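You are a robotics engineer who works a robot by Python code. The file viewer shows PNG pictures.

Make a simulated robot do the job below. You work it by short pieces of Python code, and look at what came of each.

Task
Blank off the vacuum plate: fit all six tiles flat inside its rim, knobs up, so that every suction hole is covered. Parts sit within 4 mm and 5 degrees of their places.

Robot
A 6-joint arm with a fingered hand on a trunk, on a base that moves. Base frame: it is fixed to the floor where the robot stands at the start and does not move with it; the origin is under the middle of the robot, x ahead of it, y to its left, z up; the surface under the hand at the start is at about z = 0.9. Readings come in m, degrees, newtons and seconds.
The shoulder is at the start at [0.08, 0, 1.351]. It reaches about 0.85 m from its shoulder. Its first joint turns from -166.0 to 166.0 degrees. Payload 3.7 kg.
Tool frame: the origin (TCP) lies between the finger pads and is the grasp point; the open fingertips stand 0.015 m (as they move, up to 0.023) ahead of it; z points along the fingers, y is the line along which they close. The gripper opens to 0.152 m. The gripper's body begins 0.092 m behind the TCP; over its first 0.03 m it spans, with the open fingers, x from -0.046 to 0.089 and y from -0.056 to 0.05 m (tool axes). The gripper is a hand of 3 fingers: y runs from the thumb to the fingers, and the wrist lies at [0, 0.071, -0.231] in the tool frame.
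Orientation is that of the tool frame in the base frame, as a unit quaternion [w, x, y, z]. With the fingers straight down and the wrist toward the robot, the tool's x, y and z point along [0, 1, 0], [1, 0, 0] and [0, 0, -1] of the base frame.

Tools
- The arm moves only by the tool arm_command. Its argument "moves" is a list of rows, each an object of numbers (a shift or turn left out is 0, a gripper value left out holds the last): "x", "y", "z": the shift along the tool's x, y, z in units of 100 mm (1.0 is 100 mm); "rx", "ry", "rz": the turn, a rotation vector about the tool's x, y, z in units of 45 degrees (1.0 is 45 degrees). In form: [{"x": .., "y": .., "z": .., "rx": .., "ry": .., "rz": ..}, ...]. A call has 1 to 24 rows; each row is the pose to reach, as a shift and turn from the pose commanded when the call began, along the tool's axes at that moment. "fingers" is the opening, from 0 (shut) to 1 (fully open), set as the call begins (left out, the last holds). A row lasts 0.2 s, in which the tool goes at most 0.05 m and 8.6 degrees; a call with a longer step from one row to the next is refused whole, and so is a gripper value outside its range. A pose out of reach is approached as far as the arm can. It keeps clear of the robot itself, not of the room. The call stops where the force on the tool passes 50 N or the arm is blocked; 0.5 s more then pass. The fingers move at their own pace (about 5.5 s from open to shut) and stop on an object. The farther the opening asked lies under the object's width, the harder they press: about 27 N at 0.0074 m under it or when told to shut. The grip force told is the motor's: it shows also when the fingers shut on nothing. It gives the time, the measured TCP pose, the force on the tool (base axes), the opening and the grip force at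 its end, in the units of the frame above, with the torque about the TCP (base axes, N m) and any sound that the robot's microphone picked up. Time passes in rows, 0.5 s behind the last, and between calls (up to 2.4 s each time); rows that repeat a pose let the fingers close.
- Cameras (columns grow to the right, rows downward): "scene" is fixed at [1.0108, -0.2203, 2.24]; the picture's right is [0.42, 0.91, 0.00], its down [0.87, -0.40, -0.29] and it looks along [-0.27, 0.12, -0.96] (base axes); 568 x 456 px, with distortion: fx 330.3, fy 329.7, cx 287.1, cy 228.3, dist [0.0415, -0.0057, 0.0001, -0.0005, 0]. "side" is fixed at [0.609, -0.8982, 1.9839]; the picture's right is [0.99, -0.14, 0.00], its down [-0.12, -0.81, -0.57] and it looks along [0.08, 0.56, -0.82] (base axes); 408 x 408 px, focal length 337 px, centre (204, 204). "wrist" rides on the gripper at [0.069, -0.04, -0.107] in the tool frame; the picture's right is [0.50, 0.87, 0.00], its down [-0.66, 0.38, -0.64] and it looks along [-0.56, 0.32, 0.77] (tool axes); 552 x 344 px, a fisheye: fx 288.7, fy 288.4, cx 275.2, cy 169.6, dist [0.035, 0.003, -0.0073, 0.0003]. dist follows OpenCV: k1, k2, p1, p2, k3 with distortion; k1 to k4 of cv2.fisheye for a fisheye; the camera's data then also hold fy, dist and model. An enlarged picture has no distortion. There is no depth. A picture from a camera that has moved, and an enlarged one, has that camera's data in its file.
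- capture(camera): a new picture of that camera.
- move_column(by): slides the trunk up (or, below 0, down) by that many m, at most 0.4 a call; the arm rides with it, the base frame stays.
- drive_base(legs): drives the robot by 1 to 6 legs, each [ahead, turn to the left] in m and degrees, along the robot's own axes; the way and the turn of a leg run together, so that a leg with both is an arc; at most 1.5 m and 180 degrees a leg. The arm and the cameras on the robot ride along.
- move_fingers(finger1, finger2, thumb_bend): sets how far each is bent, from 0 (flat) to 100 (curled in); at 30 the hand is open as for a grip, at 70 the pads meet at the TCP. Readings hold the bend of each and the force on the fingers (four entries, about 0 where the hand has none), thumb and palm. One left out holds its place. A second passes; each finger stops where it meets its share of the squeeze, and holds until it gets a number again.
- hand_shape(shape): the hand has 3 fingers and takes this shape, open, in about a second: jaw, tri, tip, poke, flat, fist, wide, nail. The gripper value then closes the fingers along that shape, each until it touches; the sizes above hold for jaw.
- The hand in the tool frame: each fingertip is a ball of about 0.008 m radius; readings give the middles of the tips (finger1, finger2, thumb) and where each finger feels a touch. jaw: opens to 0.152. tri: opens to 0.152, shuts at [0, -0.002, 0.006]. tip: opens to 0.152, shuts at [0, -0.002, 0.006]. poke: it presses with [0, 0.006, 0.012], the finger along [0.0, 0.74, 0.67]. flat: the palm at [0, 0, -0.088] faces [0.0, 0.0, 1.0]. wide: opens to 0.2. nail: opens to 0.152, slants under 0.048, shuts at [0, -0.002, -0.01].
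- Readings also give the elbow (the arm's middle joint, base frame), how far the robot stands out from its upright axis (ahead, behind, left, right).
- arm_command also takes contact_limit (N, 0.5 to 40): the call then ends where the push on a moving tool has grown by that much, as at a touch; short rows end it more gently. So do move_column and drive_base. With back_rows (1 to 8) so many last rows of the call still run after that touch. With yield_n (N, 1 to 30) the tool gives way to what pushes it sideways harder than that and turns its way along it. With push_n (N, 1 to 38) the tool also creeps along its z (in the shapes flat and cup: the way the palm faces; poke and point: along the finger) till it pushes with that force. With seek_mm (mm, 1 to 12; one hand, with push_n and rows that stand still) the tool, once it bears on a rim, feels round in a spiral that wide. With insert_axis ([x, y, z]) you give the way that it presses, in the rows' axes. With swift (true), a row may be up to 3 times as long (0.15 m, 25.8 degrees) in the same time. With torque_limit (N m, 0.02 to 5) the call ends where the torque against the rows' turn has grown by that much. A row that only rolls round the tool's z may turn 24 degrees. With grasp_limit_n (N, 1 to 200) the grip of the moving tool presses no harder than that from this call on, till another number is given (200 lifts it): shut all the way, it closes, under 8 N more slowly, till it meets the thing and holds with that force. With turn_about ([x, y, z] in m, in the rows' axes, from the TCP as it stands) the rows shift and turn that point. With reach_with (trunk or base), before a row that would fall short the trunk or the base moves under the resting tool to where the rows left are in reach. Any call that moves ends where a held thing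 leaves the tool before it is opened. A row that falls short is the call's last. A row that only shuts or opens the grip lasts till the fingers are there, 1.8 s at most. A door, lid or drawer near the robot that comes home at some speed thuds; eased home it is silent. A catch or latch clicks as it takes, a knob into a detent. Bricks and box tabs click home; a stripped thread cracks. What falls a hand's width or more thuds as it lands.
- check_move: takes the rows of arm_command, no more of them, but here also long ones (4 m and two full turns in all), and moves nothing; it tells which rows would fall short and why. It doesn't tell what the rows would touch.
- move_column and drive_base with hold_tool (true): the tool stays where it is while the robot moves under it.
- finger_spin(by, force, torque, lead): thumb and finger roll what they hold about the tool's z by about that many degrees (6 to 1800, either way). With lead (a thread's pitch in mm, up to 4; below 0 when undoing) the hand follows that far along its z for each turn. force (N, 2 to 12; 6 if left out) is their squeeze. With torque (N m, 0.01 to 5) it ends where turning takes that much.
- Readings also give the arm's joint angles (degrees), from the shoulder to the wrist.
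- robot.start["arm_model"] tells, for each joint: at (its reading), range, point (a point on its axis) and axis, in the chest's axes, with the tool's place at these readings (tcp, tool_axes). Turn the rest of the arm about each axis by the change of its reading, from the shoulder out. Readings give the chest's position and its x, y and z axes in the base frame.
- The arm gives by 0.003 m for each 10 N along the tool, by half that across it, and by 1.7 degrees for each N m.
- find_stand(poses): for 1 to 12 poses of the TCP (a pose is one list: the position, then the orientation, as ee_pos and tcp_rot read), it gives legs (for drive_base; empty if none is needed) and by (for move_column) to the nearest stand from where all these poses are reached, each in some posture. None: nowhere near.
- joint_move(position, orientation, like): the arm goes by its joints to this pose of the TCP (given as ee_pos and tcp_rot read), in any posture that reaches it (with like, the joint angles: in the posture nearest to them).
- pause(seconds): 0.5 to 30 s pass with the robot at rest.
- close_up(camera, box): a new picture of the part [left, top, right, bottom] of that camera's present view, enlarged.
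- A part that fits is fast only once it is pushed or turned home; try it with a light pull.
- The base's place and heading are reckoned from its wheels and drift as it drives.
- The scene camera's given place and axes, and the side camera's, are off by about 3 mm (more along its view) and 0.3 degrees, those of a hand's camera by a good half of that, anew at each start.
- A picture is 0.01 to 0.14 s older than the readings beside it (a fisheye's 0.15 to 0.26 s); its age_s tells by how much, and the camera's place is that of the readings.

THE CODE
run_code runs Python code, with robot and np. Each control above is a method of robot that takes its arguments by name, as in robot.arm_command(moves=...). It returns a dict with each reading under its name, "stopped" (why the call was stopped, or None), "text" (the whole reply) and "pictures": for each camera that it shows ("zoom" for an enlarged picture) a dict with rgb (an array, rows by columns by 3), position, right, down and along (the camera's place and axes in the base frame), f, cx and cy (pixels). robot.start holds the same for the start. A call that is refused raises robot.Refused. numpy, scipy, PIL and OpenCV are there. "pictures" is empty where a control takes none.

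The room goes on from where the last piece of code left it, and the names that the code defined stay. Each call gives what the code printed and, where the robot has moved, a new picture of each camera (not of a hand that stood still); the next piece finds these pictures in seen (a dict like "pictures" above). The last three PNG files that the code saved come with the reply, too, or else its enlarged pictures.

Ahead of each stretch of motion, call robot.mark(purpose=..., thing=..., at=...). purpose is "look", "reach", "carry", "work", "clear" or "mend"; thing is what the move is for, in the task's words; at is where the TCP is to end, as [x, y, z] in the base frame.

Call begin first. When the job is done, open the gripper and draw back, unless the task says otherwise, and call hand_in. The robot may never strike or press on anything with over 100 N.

Request:
begin()

```text
The code runs in /workdir/runs/start0.
time_s: 0.0
ee_pos: [0.4611, -0.3818, 0.9871]
tcp_rot: [0.001, 0.707, 0.707, 0.0]
contact_force: [-0.2, -0.3, -1.2]
wrist_torque: [-0.02, 0.01, 0.0]
opening: 0.152
gripper_force: 0.1
shape: jaw
bend: [30.0, 30.0, 30.0]
finger forces: [0.0, 0.0, 0.1, 0.0, 0.1, 0.0]
fingertips: [[0.0727, 0.0423, 0.0053], [-0.0721, 0.0411, 0.0059], [0.0002, -0.0842, 0.0062]]
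joint angles: [40.1, 71.4, 0.0, 13.8, -27.2, -115.2, -45.2]
elbow: [0.3373, -0.2151, 1.2726]
trunk travel left (down, up): [-0.711, 0.129]
robot x, y, heading: [0.0001, 0.0003, 0.2]
stands out: [0.595, 0.268, 0.304, 0.467]
chest position: [0.0, -0.0014, 1.351]
chest axes: [[1.0, 0.0, 0.0], [0.0, 1.0, 0.0001], [0.0, -0.0001, 1.0]]
at 0 s; pictures: scene, wrist, side
```

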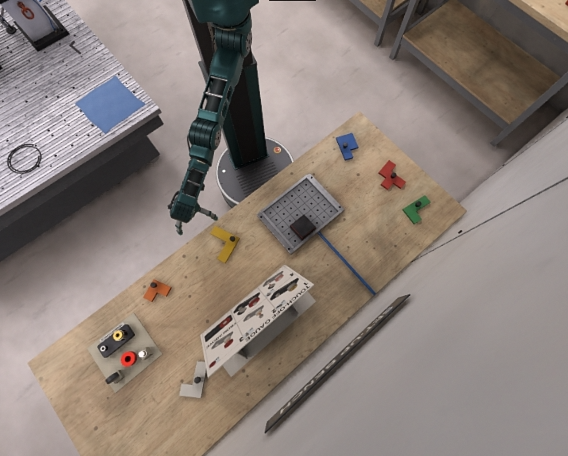

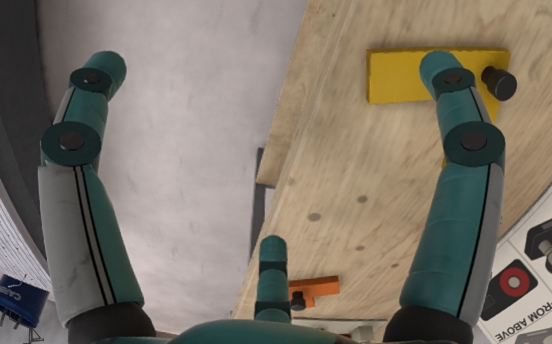

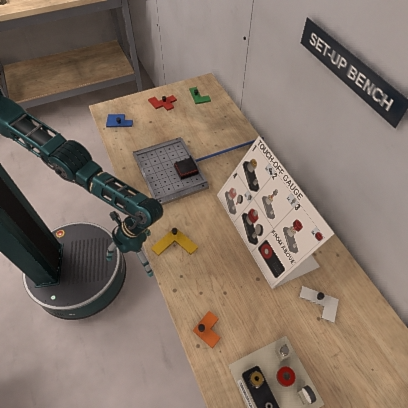

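```python
from PIL import Image
import cv2, json
s=robot.start
print(s.keys())
for k,v in s.items():
    if k not in('pictures','text'): print(k,v)
for c,p in s['pictures'].items():
    print(c,{k:v for k,v in p.items() if k!='rgb'})
z1=robot.close_up(camera='scene',box=[250,165,350,260])
print(z1['text'])
p=z1['pictures']['zoom'];print({k:v for k,v in p.items() if k!='rgb'},p['rgb'].shape)
z2=robot.close_up(camera='side',box=[128,128,214,214])
```

```text
dict_keys(['stopped', 'text', 'time_s', 'ee_pos', 'tcp_rot', 'contact_force', 'wrist_torque', 'opening', 'gripper_force', 'shape', 'bend', 'finger forces', 'fingertips', 'joint angles', 'elbow', 'trunk travel left (down, up)', 'robot x, y, heading', 'stands out', 'chest position', 'chest axes', 'pictures', 'arm_model'])
stopped None
time_s 0.0
ee_pos [0.4611, -0.3818, 0.9871]
tcp_rot [0.001, 0.707, 0.707, 0.0]
contact_force [-0.2, -0.3, -1.2]
wrist_torque [-0.02, 0.01, 0.0]
opening 0.152
gripper_force 0.1
shape jaw
bend [30.0, 30.0, 30.0]
finger forces [0.0, 0.0, 0.1, 0.0, 0.1, 0.0]
fingertips [[0.0727, 0.0423, 0.0053], [-0.0721, 0.0411, 0.0059], [0.0002, -0.0842, 0.0062]]
joint angles [40.1, 71.4, 0.0, 13.8, -27.2, -115.2, -45.2]
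elbow [0.3373, -0.2151, 1.2726]
trunk travel left (down, up) [-0.711, 0.129]
robot x, y, heading [0.0001, 0.0003, 0.2]
stands out [0.595, 0.268, 0.304, 0.467]
chest position [0.0, -0.0014, 1.351]
chest axes [[1.0, 0.0, 0.0], [0.0, 1.0, 0.0001], [0.0, -0.0001, 1.0]]
arm_model {'at': [40.12, 71.35, 0.0, 13.82, -27.24, -115.17, -45.2], 'range': [[-164.0, 164.0], [-66.0, 124.0], [0.0, 0.0], [2.0, 147.0], [-164.0, 164.0], [-115.0, 55.0], [-172.0, 172.0]], 'point': [[0.0799, 0.0002, 0.0983], [0.08, 0.0002, 0.0001], [0.1541, -0.0623, -0.0327], [0.3358, -0.2155, -0.0758], [0.3974, -0.2673, -0.1178], [0.5329, -0.3816, -0.1327], [0.488, -0.3816, -0.1864]], 'axis': [[0.0, -0.0001, -1.0], [-0.6445, -0.7646, 0.0001], [0.0, 0.0, 0.0], [-0.6445, -0.7646, 0.0001], [0.7619, -0.6422, -0.084], [-0.5436, -0.7046, 0.4562], [-0.6427, -0.0002, -0.7661]], 'slides': [False, False, False, False, False, False, False], 'tcp': [0.4623, -0.3817, -0.3633], 'tool_axes': [[0.0, 1.0, -0.0002], [1.0, 0.0, 0.0001], [0.0001, -0.0002, -1.0]]}
scene {'position': array([ 1.0108, -0.2203,  2.24  ]), 'right': array([0.4183, 0.9083, 0.    ]), 'down': array([ 0.8682, -0.3998, -0.2939]), 'along': array([-0.2669,  0.1229, -0.9558]), 'f': 330.3, 'cx': 287.1, 'cy': 228.3, 'fy': 329.7, 'dist': array([ 0.0415, -0.0057,  0.0001, -0.0005,  0.    ]), 'model': 'radial', 'age_s': 0.041}
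wrist {'position': array([ 0.4224, -0.3127,  1.0946]), 'right': array([ 0.8653,  0.5012, -0.0021]), 'down': array([ 0.3846, -0.6612,  0.6442]), 'along': array([ 0.3215, -0.5582, -0.7649]), 'f': 288.7, 'cx': 275.2, 'cy': 169.6, 'fy': 288.4, 'dist': array([ 0.035 ,  0.003 , -0.0073,  0.0003]), 'model': 'fisheye', 'age_s': 0.257}
side {'position': array([ 0.609 , -0.8982,  1.9839]), 'right': array([ 0.9899, -0.1417,  0.    ]), 'down': array([-0.1165, -0.8142, -0.5687]), 'along': array([ 0.0806,  0.563 , -0.8225]), 'f': 337.2, 'cx': 204.0, 'cy': 204.0, 'age_s': 0.048}
4.77 times; it has an f, cx and cy of its own
{'position': array([ 1.0108, -0.2203,  2.24  ]), 'right': array([0.4183, 0.9083, 0.    ]), 'down': array([ 0.8682, -0.3998, -0.2939]), 'along': array([-0.2669,  0.1229, -0.9558]), 'f': 1575.1, 'cx': 222.6, 'cy': 301.8, 'age_s': 0.041} (453, 568, 3)
at 0 s; pictures: 002_zoom.png, 003_zoom.png
```

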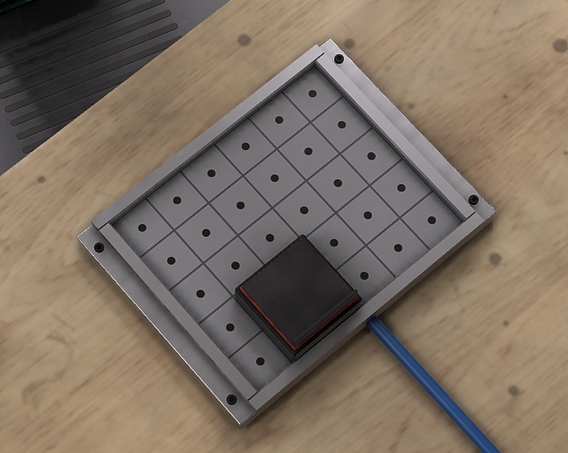

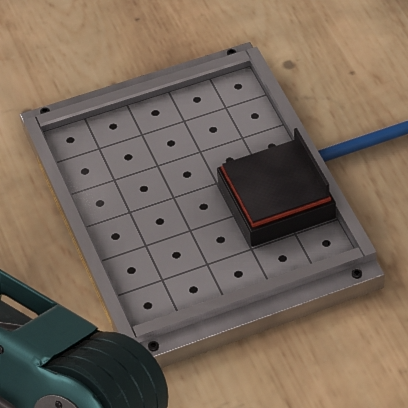

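```python
Z={}
Z['plate','scene']=z1['pictures']['zoom'];Z['plate','side']=z2['pictures']['zoom']
ctr={'blue':((347,146),(119,121)),'red':((391,175),(163,102)),'green':((416,209),(199,96)),'yellow':((225,243),(175,242)),'orange':((157,290),(207,329)),'white':((194,380),(320,303))}
for n,(a,b) in ctr.items():
    Z[n,'scene']=robot.close_up(camera='scene',box=[a[0]-38,a[1]-30,a[0]+38,a[1]+30])['pictures']['zoom']
    Z[n,'side']=robot.close_up(camera='side',box=[b[0]-30,b[1]-30,b[0]+30,b[1]+30])['pictures']['zoom']
def mosaic(ims,cols,fn):
    h=max(i.shape[0] for i in ims);w=max(i.shape[1] for i in ims)
    rows=(len(ims)+cols-1)//cols
    M=np.zeros((h*rows,w*cols,3),np.uint8)
    for k,i in enumerate(ims):
        M[k//cols*h:k//cols*h+i.shape[0],k%cols*w:k%cols*w+i.shape[1]]=i
    Image.fromarray(M).save(fn)
mosaic([Z[n,'scene']['rgb'] for n in ctr],3,'m1.png')
mosaic([Z[n,'side']['rgb'] for n in ctr],3,'m2.png')
print([ (k,v['rgb'].shape,v['f']) for k,v in Z.items()])
```

```text
[(('plate', 'scene'), (453, 568, 3), 1575.1), (('plate', 'side'), (408, 408, 3), 1599.9), (('blue', 'scene'), (453, 568, 3), 2480.5), (('blue', 'side'), (408, 408, 3), 2293.2), (('red', 'scene'), (453, 568, 3), 2493.5), (('red', 'side'), (408, 408, 3), 2293.2), (('green', 'scene'), (453, 568, 3), 2499.0), (('green', 'side'), (408, 408, 3), 2293.2), (('yellow', 'scene'), (453, 568, 3), 2480.5), (('yellow', 'side'), (408, 408, 3), 2293.2), (('orange', 'scene'), (453, 568, 3), 2499.0), (('orange', 'side'), (408, 408, 3), 2293.2), (('white', 'scene'), (453, 568, 3), 2496.1), (('white', 'side'), (408, 408, 3), 2293.2)]
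at 0 s; pictures: m1.png, m2.png
```

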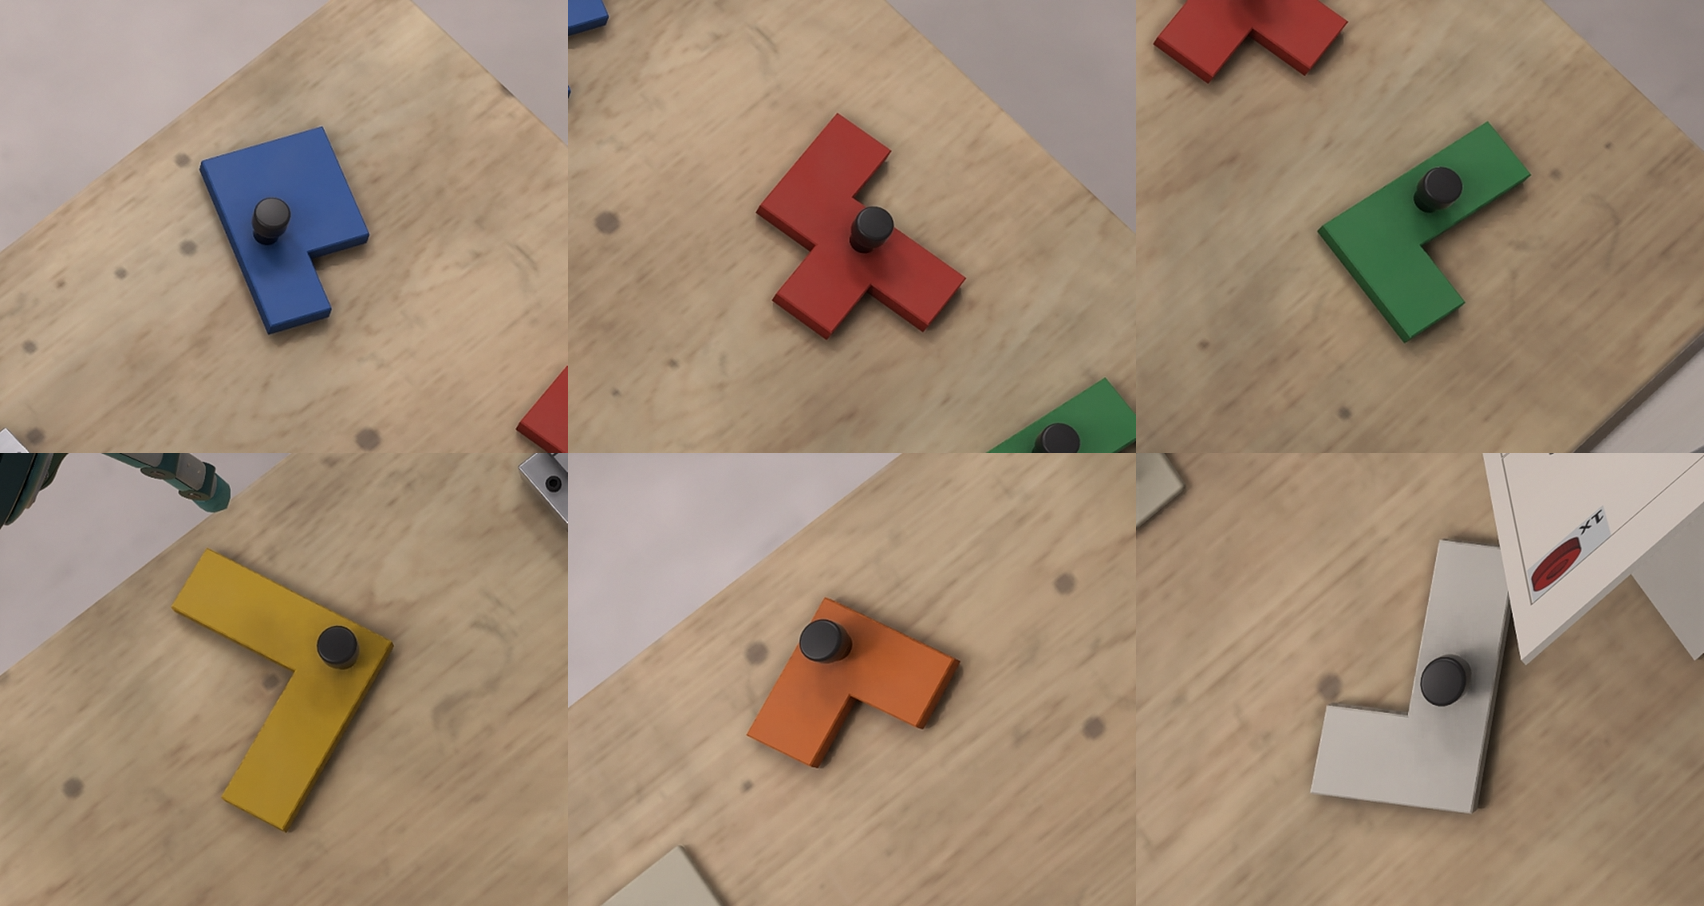

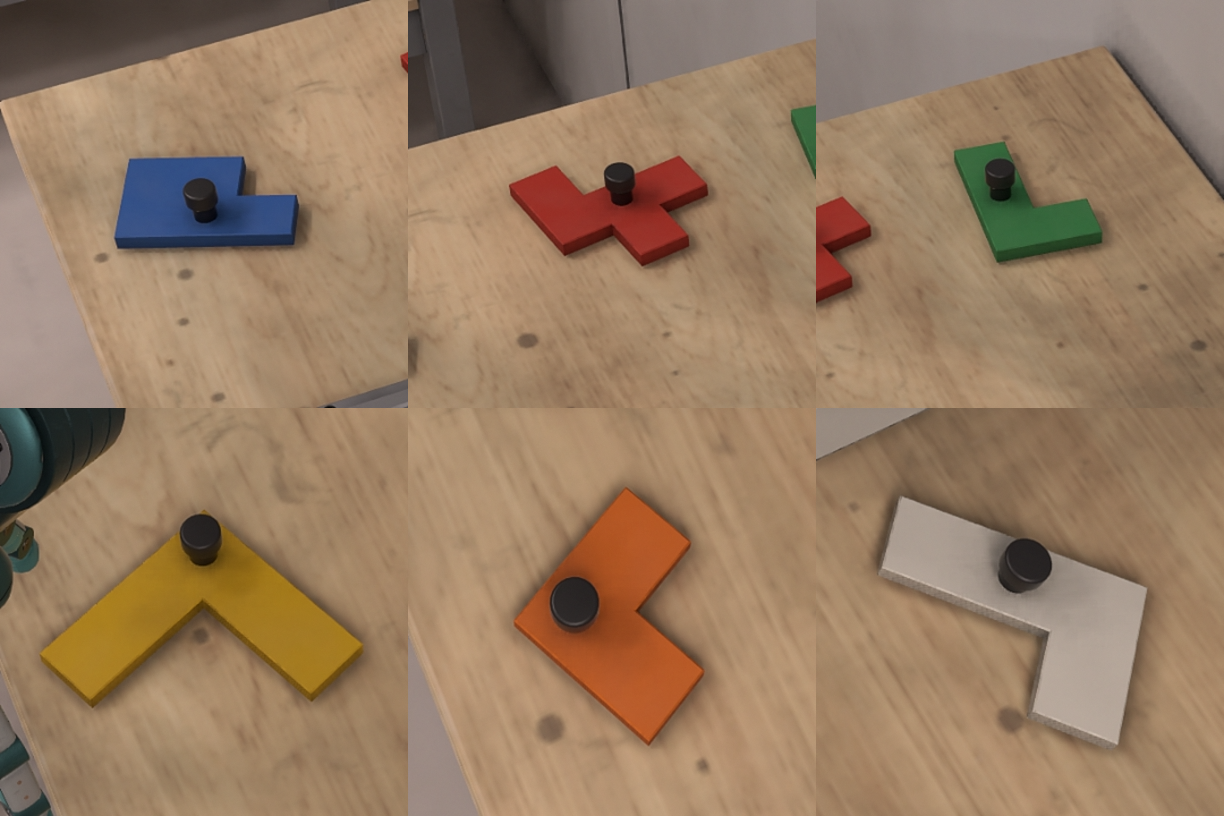

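```python
def camR(p):
    R=np.array([p['right'],p['down'],p['along']],float)
    U,_,Vt=np.linalg.svd(R);return U@Vt
def ray(p,uv):
    uv=np.atleast_2d(np.array(uv,float))
    K=np.array([[p['f'],0,p['cx']],[0,p.get('fy',p['f']),p['cy']],[0,0,1]])
    m=p.get('model')
    if m=='fisheye': n=cv2.fisheye.undistortPoints(uv[:,None],K,np.array(p['dist'],float))[:,0]
    elif m=='radial': n=cv2.undistortPoints(uv[:,None],K,np.array(p['dist'],float))[:,0]
    else: n=(uv-[p['cx'],p['cy']])/p['f']
    d=np.c_[n,np.ones(len(n))]@camR(p)
    return d/np.linalg.norm(d,axis=1)[:,None]
def proj(p,X):
    X=np.atleast_2d(np.array(X,float));c=(X-p['position'])@camR(p).T
    K=np.array([[p['f'],0,p['cx']],[0,p.get('fy',p['f']),p['cy']],[0,0,1]])
    m=p.get('model')
    if m=='fisheye': return cv2.fisheye.projectPoints(c[:,None],np.zeros(3),np.zeros(3),K,np.array(p['dist'],float))[0][:,0]
    if m=='radial': return cv2.projectPoints(c[:,None],np.zeros(3),np.zeros(3),K,np.array(p['dist'],float))[0][:,0]
    return c[:,:2]/c[:,2:]*p['f']+[p['cx'],p['cy']]
def onz(p,uv,z):
    d=ray(p,uv);return p['position']+d*((z-p['position'][2])/d[:,2])[:,None]
def tri(obs):
    A=np.zeros((3,3));b=np.zeros(3);L=[]
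    for p,uv in obs:
        d=ray(p,uv)[0];M=np.eye(3)-np.outer(d,d);A+=M;b+=M@p['position'];L.append((M,p['position']))
    X=np.linalg.solve(A,b);return X,[np.linalg.norm(M@(X-o)) for M,o in L]
np.set_printoptions(precision=4,suppress=True,linewidth=160)
cor={'blue':([(201,161),(323,127),(369,234),(309,252),(331,309),(269,327)],[(116,238),(129,158),(244,157),(239,195),(297,195),(293,236)],(272,214),(200,190)),
'red':([(837,113),(891,151),(853,197),(965,277),(923,325),(869,286),(827,333),(773,296),(814,246),(757,208)],[(510,184),(556,166),(583,193),(680,156),(708,185),(661,204),(689,236),(642,256),(613,225),(563,245)],(874,225),(619,173)),
'green':([(1487,122),(1530,174),(1422,245),(1465,301),(1408,338),(1321,229)],[(955,150),(1004,142),(1031,207),(1088,199),(1102,233),(998,251)],(1442,186),(1000,169)),
'yellow':([(207,548),(392,642),(285,828),(223,796),(294,668),(172,604)],[(41,655),(205,511),(363,646),(311,693),(203,599),(91,700)],(337,645),(201,532)),
'orange':([(826,598),(953,659),(917,727),(848,694),(811,766),(747,734)],[(515,622),(626,488),(690,543),(637,609),(703,670),(649,741)],(821,640),(574,601)),
'white':([(1439,541),None,(1471,812),(1311,792),(1327,706),(1408,715)],[(880,568),(901,497),(1147,588),(1117,741),(1031,711),(1048,630)],(1443,681),(1027,562))}
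names=list(ctr)
for k,n in enumerate(names):
    o1=np.array([k%3*568,k//3*453]);o2=np.array([k%3*408,k//3*408])
    a,b,ka,kb=cor[n];print(n)
    for u,v in zip(a+[ka],b+[kb]):
        if u is None: continue
        X,e=tri([(Z[n,'scene'],u-o1),(Z[n,'side'],v-o2)]);print(X,np.round(e[0]*1000,1))
print('plate')
for u,v in [((142,228),(148,305)),((312,93),(70,140)),((432,220),(238,87)),((260,361),(326,243)),((102,226),(135,338)),((303,236),(220,166)),((238,287),(252,222)),((294,343),(330,197))]:
    X,e=tri([(Z['plate','scene'],u),(Z['plate','side'],v)]);print(X,np.round(e[0]*1000,1))
```

```text
blue
[0.3291 0.3415 0.9013] 2.2
[0.3375 0.4223 0.9005] 3.6
[0.4169 0.4117 0.9013] 2.7
[0.413  0.3723 0.9018] 2.5
[0.453  0.366  0.9022] 2.7
[0.4487 0.3261 0.9017] 2.0
[0.391  0.354  0.9248] 2.5
red
[0.5325 0.5045 0.9033] 3.6
[0.5672 0.5223 0.9015] 3.9
[0.585  0.4849 0.9046] 4.0
[0.6579 0.5186 0.9037] 3.3
[0.6749 0.4791 0.9066] 3.3
[0.6396 0.4638 0.9056] 3.6
[0.6559 0.4261 0.9058] 3.1
[0.6215 0.4099 0.905 ] 3.6
[0.6034 0.4482 0.9036] 3.4
[0.5672 0.4298 0.9044] 4.2
[0.6125 0.4755 0.9262] 4.0
green
[0.7466 0.5593 0.9048] 4.3
[0.7843 0.5654 0.9036] 4.2
[0.7949 0.4872 0.903 ] 5.0
[0.8359 0.4899 0.9045] 3.2
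[0.8407 0.4495 0.9047] 3.9
[0.7636 0.4381 0.9061] 4.4
[0.7737 0.5028 0.927 ] 4.3
yellow
[ 0.4993 -0.3216  0.9034] 1.2
[ 0.5935 -0.2473  0.9042] 0.4
[ 0.6673 -0.3407  0.9041] 1.3
[ 0.637  -0.3648  0.9058] 1.2
[ 0.5866 -0.3027  0.9076] 1.4
[ 0.523  -0.3515  0.9045] 1.9
[ 0.5904 -0.2748  0.9292] 0.5
orange
[ 0.611  -0.624   0.9058] 2.3
[ 0.6703 -0.5721  0.9083] 1.8
[ 0.6958 -0.601   0.9073] 1.8
[ 0.6661 -0.6275  0.9119] 2.6
[ 0.6921 -0.6574  0.9087] 1.9
[ 0.6629 -0.6831  0.9087] 2.6
[ 0.6383 -0.6253  0.9313] 2.0
white
[ 0.969  -0.57    0.9117] 0.1
[ 1.0903 -0.5978  0.914 ] 0.6
[ 1.0499 -0.6642  0.9158] 0.7
[ 1.017  -0.6452  0.9131] 0.4
[ 1.0372 -0.6105  0.914 ] 0.3
[ 1.0298 -0.584   0.9352] 0.5
plate
[ 0.5472 -0.0861  0.9147] 0.8
[0.4907 0.1096 0.9129] 1.5
[0.6471 0.1538 0.9125] 1.9
[ 0.7026 -0.0425  0.9158] 1.0
[ 0.533  -0.1187  0.9167] 1.0
[0.6209 0.0368 0.9387] 1.3
[ 0.6416 -0.0357  0.9459] 1.3
[ 0.7084 -0.0139  0.9431] 0.9
at 0 s; pictures: none, as the robot has not moved
```

```python
from scipy.optimize import least_squares
from scipy.spatial.transform import Rotation as Rot
# cells in tile frame, knob cell at the origin; th0 = rough angle of tile x axis in base frame
cells={'blue':[(-1,0),(0,0),(1,0),(-1,1),(0,1)],
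'red':[(-1,1),(-1,0),(0,0),(1,0),(0,-1)],
'green':[(0,1),(0,0),(0,-1),(1,-1)],
'yellow':[(0,0),(-1,0),(-2,0),(0,-1),(0,-2)],
'orange':[(0,0),(1,0),(0,-1)],
'white':[(-1,0),(0,0),(1,0),(1,-1)]}
pose0={'blue':(0.391,0.354,-7.3),'red':(0.6125,0.4755,25),'green':(0.7737,0.5028,8),'yellow':(0.5904,-0.2748,38.3),'orange':(0.6383,-0.6253,41),'white':(1.0298,-0.584,-31)}
def R2(a):
    a=np.radians(a);return np.array([[np.cos(a),-np.sin(a)],[np.sin(a),np.cos(a)]])
ims=[]
for n in names:
    x,y,t=pose0[n];P=np.array(cells[n])*0.04@R2(t).T+[x,y]
    im=Z[n,'scene']['rgb'].copy()
    for uv in proj(Z[n,'scene'],np.c_[P,np.full(len(P),0.906)]): cv2.circle(im,tuple(int(q) for q in uv),4,(0,255,255),-1)
    ims.append(im)
mosaic(ims,3,'m1.png')
free={(u,v) for u in range(5) for v in range(6)}-{(3,1),(3,2),(4,1),(4,2)}
def rotc(c,k):
    for _ in range(k): c=[(-y,x) for x,y in c]
    return c
sols=[]
def solve(fr,left,cur):
    if not fr: sols.append(dict(cur));return
    t=min(fr)
    for n in left:
        for k in range(4):
            c=rotc(cells[n],k)
            for a in c:
                o=(t[0]-a[0],t[1]-a[1]);S={(x+o[0],y+o[1]) for x,y in c}
                if S<=fr: solve(fr-S,[m for m in left if m!=n],cur+[(n,(o,k))])
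solve(free,names,[])
for s_ in sols:
    G=[['#']*6 for _ in range(5)]
    for n,(o,k) in s_.items():
        for x,y in rotc(cells[n],k): G[x+o[0]][y+o[1]]=n[0].upper() if (x,y)==(0,0) else n[0]
    print('\n'.join(' '.join(r[::-1]) for r in G[::-1]))
    print({n:(o,k,round((15.8+90*k-pose0[n][2]+180)%360-180)) for n,(o,k) in s_.items()});print()
```

```text
Y y y # # w
y g g # # W
y b G r w w
b B g R r o
b b r r o O
{'orange': ((0, 0), 1, 65), 'red': ((1, 2), 0, -9), 'blue': ((1, 4), 0, 23), 'green': ((2, 3), 1, 98), 'white': ((3, 0), 2, -133), 'yellow': ((4, 5), 0, -22)}
at 0 s; pictures: m1.png
```

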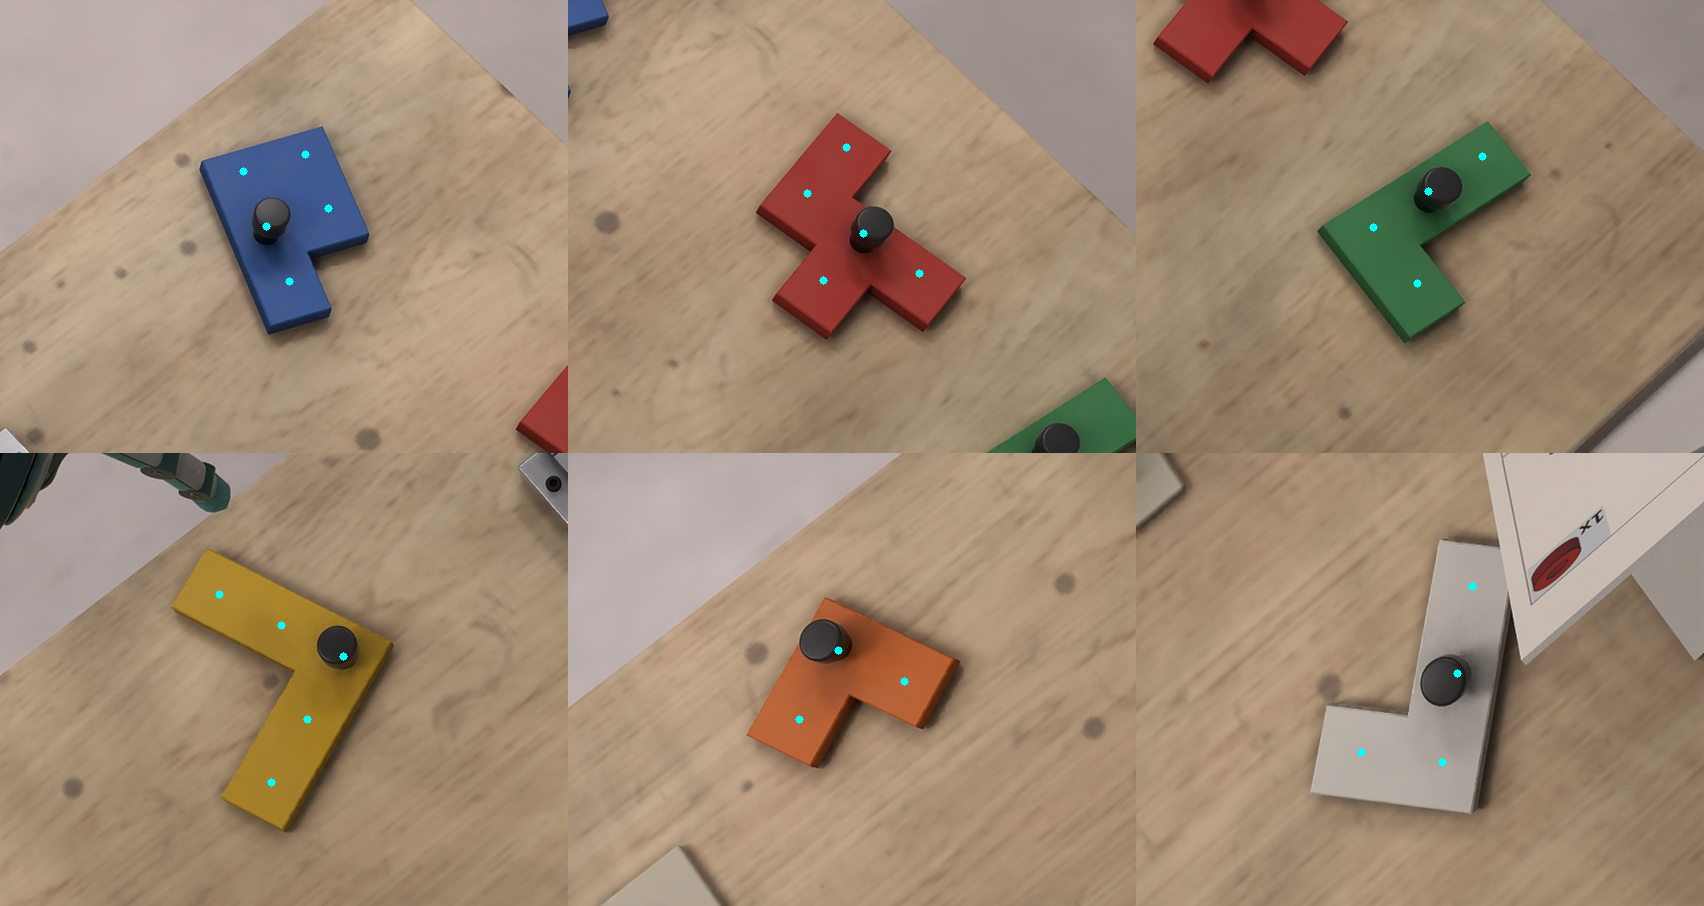

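```python
sol=sols[0]
Z['sign','scene']=robot.close_up(camera='scene',box=[170,255,325,405])['pictures']['zoom']
Z['sign','side']=robot.close_up(camera='side',box=[190,130,390,330])['pictures']['zoom']
Z['hand','scene']=robot.close_up(camera='scene',box=[155,175,235,245])['pictures']['zoom']
Z['hand','side']=robot.close_up(camera='side',box=[90,190,180,280])['pictures']['zoom']
Z['rob','scene']=robot.close_up(camera='scene',box=[130,0,380,230])['pictures']['zoom']
Z['rob','side']=robot.close_up(camera='side',box=[0,90,240,330])['pictures']['zoom']
Z['yellow','w0']=robot.close_up(camera='wrist',box=[355,30,535,180])['pictures']['zoom']
Z['orange','w0']=robot.close_up(camera='wrist',box=[245,230,355,320])['pictures']['zoom']
mosaic([Z[k]['rgb'] for k in [('sign','scene'),('sign','side'),('rob','scene'),('rob','side')]],2,'m1.png')
mosaic([Z[k]['rgb'] for k in [('hand','scene'),('hand','side'),('yellow','w0'),('orange','w0')]],2,'m2.png')
for k in [('yellow','w0'),('orange','w0')]: print({a:b for a,b in Z[k].items() if a!='rgb'},Z[k]['rgb'].shape)
print({k:v['rgb'].shape for k,v in Z.items()})
```

```text
{'position': array([ 0.4224, -0.3127,  1.0946]), 'right': array([ 0.8653,  0.5012, -0.0021]), 'down': array([ 0.3846, -0.6612,  0.6442]), 'along': array([ 0.3215, -0.5582, -0.7649]), 'f': 519.1, 'cx': -147.0, 'cy': 451.1, 'age_s': 0.257} (552, 552, 3)
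{'position': array([ 0.4224, -0.3127,  1.0946]), 'right': array([ 0.8653,  0.5012, -0.0021]), 'down': array([ 0.3846, -0.6612,  0.6442]), 'along': array([ 0.3215, -0.5582, -0.7649]), 'f': 1303.3, 'cx': 148.8, 'cy': -242.7, 'age_s': 0.257} (552, 552, 3)
{('plate', 'scene'): (453, 568, 3), ('plate', 'side'): (408, 408, 3), ('blue', 'scene'): (453, 568, 3), ('blue', 'side'): (408, 408, 3), ('red', 'scene'): (453, 568, 3), ('red', 'side'): (408, 408, 3), ('green', 'scene'): (453, 568, 3), ('green', 'side'): (408, 408, 3), ('yellow', 'scene'): (453, 568, 3), ('yellow', 'side'): (408, 408, 3), ('orange', 'scene'): (453, 568, 3), ('orange', 'side'): (408, 408, 3), ('white', 'scene'): (453, 568, 3), ('white', 'side'): (408, 408, 3), ('sign', 'scene'): (453, 568, 3), ('sign', 'side'): (408, 408, 3), ('hand', 'scene'): (453, 568, 3), ('hand', 'side'): (408, 408, 3), ('rob', 'scene'): (453, 568, 3), ('rob', 'side'): (408, 408, 3), ('yellow', 'w0'): (552, 552, 3), ('orange', 'w0'): (552, 552, 3)}
at 0 s; pictures: m1.png, m2.png
```

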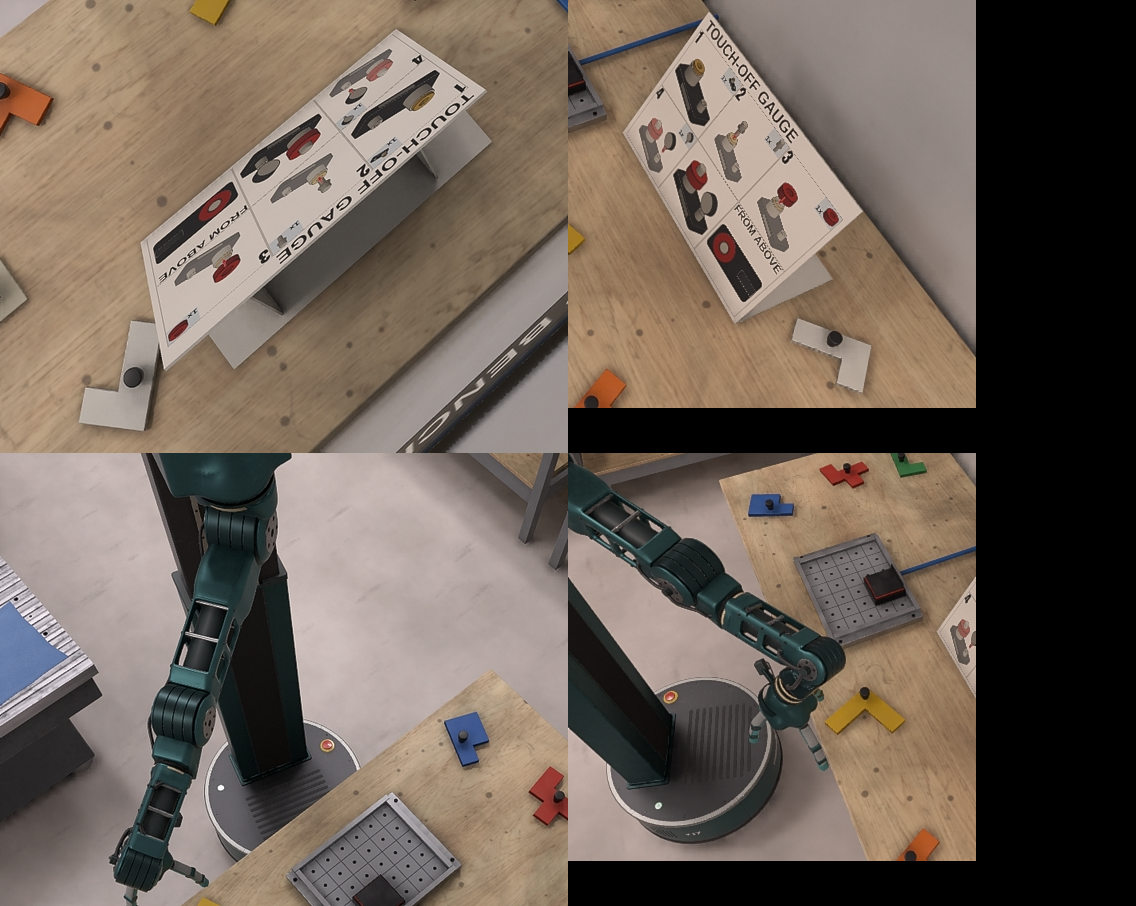

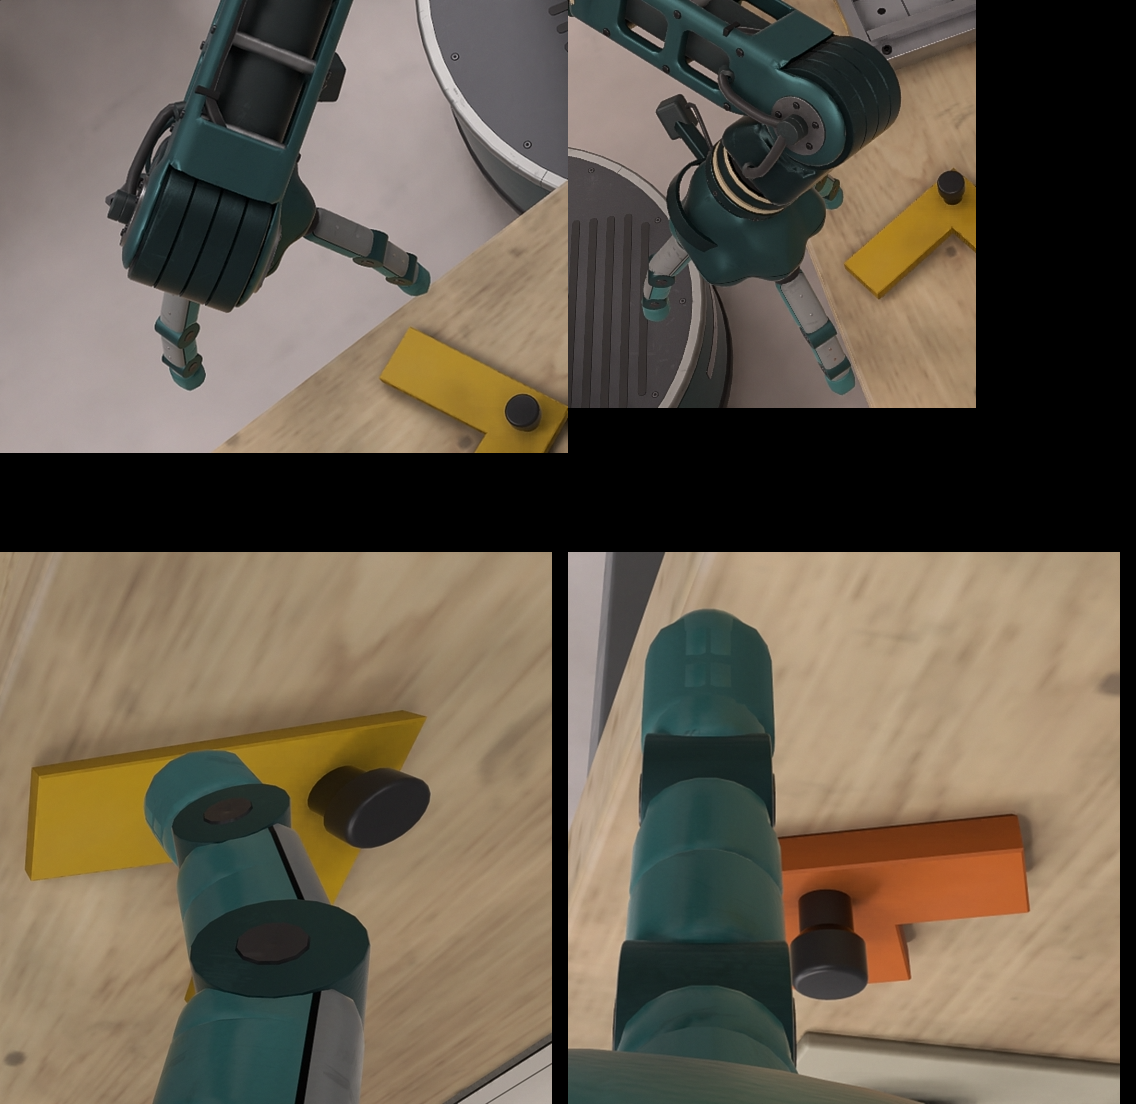

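```python
from scipy import ndimage as ndi
def outline(cs):
    # CCW polygon of the polyomino: list of (corner in cell units, inward diag)
    S=set(cs);E={}
    for x,y in S:
        if (x,y-1) not in S:E[(x-.5,y-.5)]=(x+.5,y-.5)
        if (x+1,y) not in S:E[(x+.5,y-.5)]=(x+.5,y+.5)
        if (x,y+1) not in S:E[(x+.5,y+.5)]=(x-.5,y+.5)
        if (x-1,y) not in S:E[(x-.5,y+.5)]=(x-.5,y-.5)
    p0=min(E);P=[p0]
    while E[P[-1]]!=p0:P.append(E[P[-1]])
    P=np.array(P);C=[];D=[]
    for i in range(len(P)):
        a=P[i]-P[i-1];b=P[(i+1)%len(P)]-P[i]
        if abs(a@b)<.5: C.append(P[i]);D.append(np.array([-a[1],a[0]])+np.array([-b[1],b[0]]))
    return np.array(C),np.array(D)
OUT={n:outline(cells[n]) for n in names}
def poly(n,pitch,gap): return OUT[n][0]*pitch+OUT[n][1]*gap
def adj(p,d):
    q=dict(p);R=Rot.from_rotvec(d[3:]).as_matrix();C=camR(p)@R.T
    q['position']=p['position']+d[:3];q['right'],q['down'],q['along']=C;return q
# holes
def holecent(p,uv,r=9):
    g=p['rgb'].astype(float).mean(2);x,y=np.round(uv).astype(int)
    for _ in range(3):
        w=g[y-r:y+r+1,x-r:x+r+1];bg=np.median(w);m=np.clip((bg-w)/(bg-w.min()),0,1);m=np.clip((m-0.3)/0.4,0,1)
        yy,xx=np.mgrid[-r:r+1,-r:r+1];m*= (xx**2+yy**2<=r*r)
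        c=np.array([x+(m*xx).sum()/m.sum(),y+(m*yy).sum()/m.sum()]);x,y=np.round(c).astype(int)
    return c
HO=[]
for cam,four in (('scene',[(142,228),(312,93),(432,220),(260,361)]),('side',[(148,305),(70,140),(238,87),(326,243)])):
    H=cv2.getPerspectiveTransform(np.float32([(0,0),(0,5),(4,5),(4,0)]),np.float32(four))
    for c in free:
        if cam=='side' and c in[(3,3),(4,3)]:continue
        q=H@[c[0],c[1],1];HO.append((cam,c,holecent(Z['plate',cam],q[:2]/q[2])))
CO=[];KO=[]
for k,n in enumerate(names):
    o1=np.array([k%3*568,k//3*453]);o2=np.array([k%3*408,k//3*408])
    a,b,ka,kb=cor[n];x,y,t=pose0[n];P=poly(n,.04,0)@R2(t).T+[x,y]
    for cam,L,o in(('scene',a,o1),('side',b,o2)):
        for u in L:
            if u is None: continue
            X=onz(Z[n,cam],u-o,0.906)[0];CO.append((n,cam,np.argmin(np.linalg.norm(P-X[:2],axis=1)),u-o))
    KO+= [(n,'scene',ka-o1),(n,'side',kb-o2)]
for n,L,o in(('yellow',[(38,776),(426,716),(30,881)],np.array([0,552])),('orange',[(1024,846),(1029,911),(900,924),(911,978)],np.array([568,552]))):
    x,y,t=pose0[n];P=poly(n,.04,0)@R2(t).T+[x,y]
    for u in L:
        X=onz(Z[n,'w0'],u-o,0.906)[0];CO.append((n,'w0',np.argmin(np.linalg.norm(P-X[:2],axis=1)),u-o))
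KO+=[('yellow','w0',np.array([390,813-552])),('orange','w0',np.array([830-568,980-552]))]
def unpack(v):
    return {'scene':v[0:6],'side':v[6:12],'w0':v[12:18]},v[18],v[19],v[20],v[21],v[22],v[23:26],{n:v[26+3*i:29+3*i] for i,n in enumerate(names)},{n:v[44+2*i:46+2*i] for i,n in enumerate(names)}
def res(v):
    D,pitch,gap,zt,zk,zp,pl,T,KF=unpack(v);r=[]
    for cam,c,uv in HO: r+=list((proj(adj(Z['plate',cam],D[cam]),[*(R2(pl[2])@np.array(c)*pitch+pl[:2]),zp])[0]-uv)/0.3)
    for n,cam,i,uv in CO: r+=list((proj(adj(Z[n,cam],D[cam]),[*(R2(T[n][2])@poly(n,pitch,gap)[i]+T[n][:2]),zt])[0]-uv)/1.0)
    for n,cam,uv in KO: r+=list((proj(adj(Z[n,cam],D[cam]),[*(R2(T[n][2])@KF[n]+T[n][:2]),zk])[0]-uv)/1.5)
    for cam,s_ in(('scene',1),('side',1),('w0',.6)): r+=list(D[cam][:3]/(.003*s_))+list(D[cam][3:]/(np.radians(.3)*s_))
    return np.array(r)
v0=np.r_[np.zeros(18),.04,.001,.908,.932,.914,.547,-.086,15.8,np.ravel([pose0[n] for n in names]),np.zeros(12)]
o=least_squares(res,v0,x_scale='jac',loss='soft_l1');sd=np.sqrt(np.diag(np.linalg.inv(o.jac.T@o.jac)))
for a,b in zip(unpack(o.x),unpack(sd)):print(a,'\n   +-',b)
print(np.sqrt(np.mean(o.fun**2)),np.abs(o.fun).max())
D,pitch,gap,zt,zk,zp,pl,T,KF=unpack(o.x)
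for u,v in[((397,29),(623-568,132)),((486,90),(709-568,12)),((166,368),(862-568,211)),((141,243),(737-568,322)),((235,368),(832-568,279))]:
    print('sign',tri([(adj(Z['sign','scene'],D['scene']),u),(adj(Z['sign','side'],D['side']),v)]))
S0=adj(s['pictures']['scene'],D['scene'])
print('table',onz(S0,[(359,113),(466,211),(28,362),(205,455),(80,455)],zt-0.01))
print('gauge',onz(S0,[(89,347),(134,314),(161,355),(113,393)],zt))
```

```text
{'scene': array([ 0.0001,  0.0014, -0.0011, -0.004 , -0.0006,  0.0107]), 'side': array([-0.0006,  0.0009,  0.0022, -0.0048, -0.0026, -0.0013]), 'w0': array([ 0.0002, -0.0008, -0.0003, -0.002 , -0.0008, -0.0023])} 
   +- {'scene': array([0.0023, 0.0024, 0.0026, 0.0014, 0.0015, 0.0028]), 'side': array([0.0021, 0.002 , 0.0022, 0.0008, 0.0011, 0.0028]), 'w0': array([0.0015, 0.0017, 0.0017, 0.0015, 0.003 , 0.0029])}
0.040162354824053524 
   +- 0.00010493158474950754
0.0007217780687355873 
   +- 6.865590312509936e-05
0.9110722671389577 
   +- 0.0021745097916645827
0.9344300560969904 
   +- 0.0021215827155730733
0.9206224642082741 
   +- 0.0021698800560563487
[ 0.5497 -0.0958 16.117 ] 
   +- [0.0018 0.0019 0.164 ]
{'blue': array([ 0.3949,  0.3366, -6.3905]), 'red': array([ 0.6133,  0.4586, 25.5153]), 'green': array([0.7726, 0.488 , 8.0841]), 'yellow': array([ 0.5934, -0.2827, 38.7622]), 'orange': array([ 0.6426, -0.6315, 41.5034]), 'white': array([  1.0342,  -0.5876, -30.519 ])} 
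   +- {'blue': array([0.0027, 0.0028, 0.3061]), 'red': array([0.0029, 0.0031, 0.2871]), 'green': array([0.003 , 0.0032, 0.3256]), 'yellow': array([0.0016, 0.0018, 0.2156]), 'orange': array([0.0016, 0.0018, 0.2376]), 'white': array([0.002 , 0.0022, 0.2519])}
{'blue': array([ 0.0002, -0.0002]), 'red': array([0.0003, 0.0002]), 'green': array([ 0.0002, -0.0003]), 'yellow': array([0.0008, 0.0001]), 'orange': array([0.0001, 0.0004]), 'white': array([ 0.    , -0.0002])} 
   +- {'blue': array([0.0008, 0.0009]), 'red': array([0.0008, 0.0009]), 'green': array([0.0007, 0.0009]), 'yellow': array([0.0005, 0.0004]), 'orange': array([0.0004, 0.0005]), 'white': array([0.0005, 0.0006])}
0.9013303838741671 3.4037475713261642
sign (array([ 0.7749, -0.128 ,  0.9053]), [np.float64(8.626843933565951e-06), np.float64(8.626843933627032e-06)])
sign (array([ 0.9191, -0.0863,  1.1641]), [np.float64(0.0001784253825708752), np.float64(0.00017842538257091317)])
sign (array([ 1.0361, -0.4898,  1.1646]), [np.float64(0.0007083882657325933), np.float64(0.0007083882657325849)])
sign (array([ 0.8935, -0.5326,  0.9109]), [np.float64(0.0010102757690470911), np.float64(0.0010102757690469905)])
sign (array([ 1.0761, -0.4789,  0.9009]), [np.float64(0.00016946227970362864), np.float64(0.0001694622797036225)])
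table [[ 0.2568  0.4843  0.9011]
 [ 0.8776  0.6687  0.9011]
 [ 0.7167 -1.1376  0.9011]
 [ 1.2676 -0.6483  0.9011]
 [ 1.0878 -1.0337  0.9011]]
gauge [[ 0.7602 -0.9209  0.9111]
 [ 0.7137 -0.7378  0.9111]
 [ 0.8984 -0.6881  0.9111]
 [ 0.9488 -0.8805  0.9111]]
at 0 s; pictures: none, as the robot has not moved
```

```python
for i,b in enumerate([[256,195,306,235],[290,168,340,208],[275,220,325,260],[300,190,350,230]]):
    Z['pl%d'%i,'scene']=robot.close_up(camera='scene',box=b)['pictures']['zoom']
for i,b in enumerate([[130,140,170,180],[165,132,205,172],[145,170,185,210],[170,155,210,195]]):
    Z['pl%d'%i,'side']=robot.close_up(camera='side',box=b)['pictures']['zoom']
mosaic([Z['pl%d'%i,'scene']['rgb'] for i in range(4)],2,'m1.png')
mosaic([cv2.resize(Z['pl%d'%i,'side']['rgb'],None,fx=1.5,fy=1.5,interpolation=cv2.INTER_CUBIC) for i in range(4)],2,'m2.png')
print([Z['pl%d'%i,c]['f'] for c in('scene','side') for i in range(4)])
```

```text
[3738.6, 3738.6, 3738.6, 3731.2, 3439.9, 3439.9, 3439.9, 3439.9]
at 0 s; pictures: m1.png, m2.png
```

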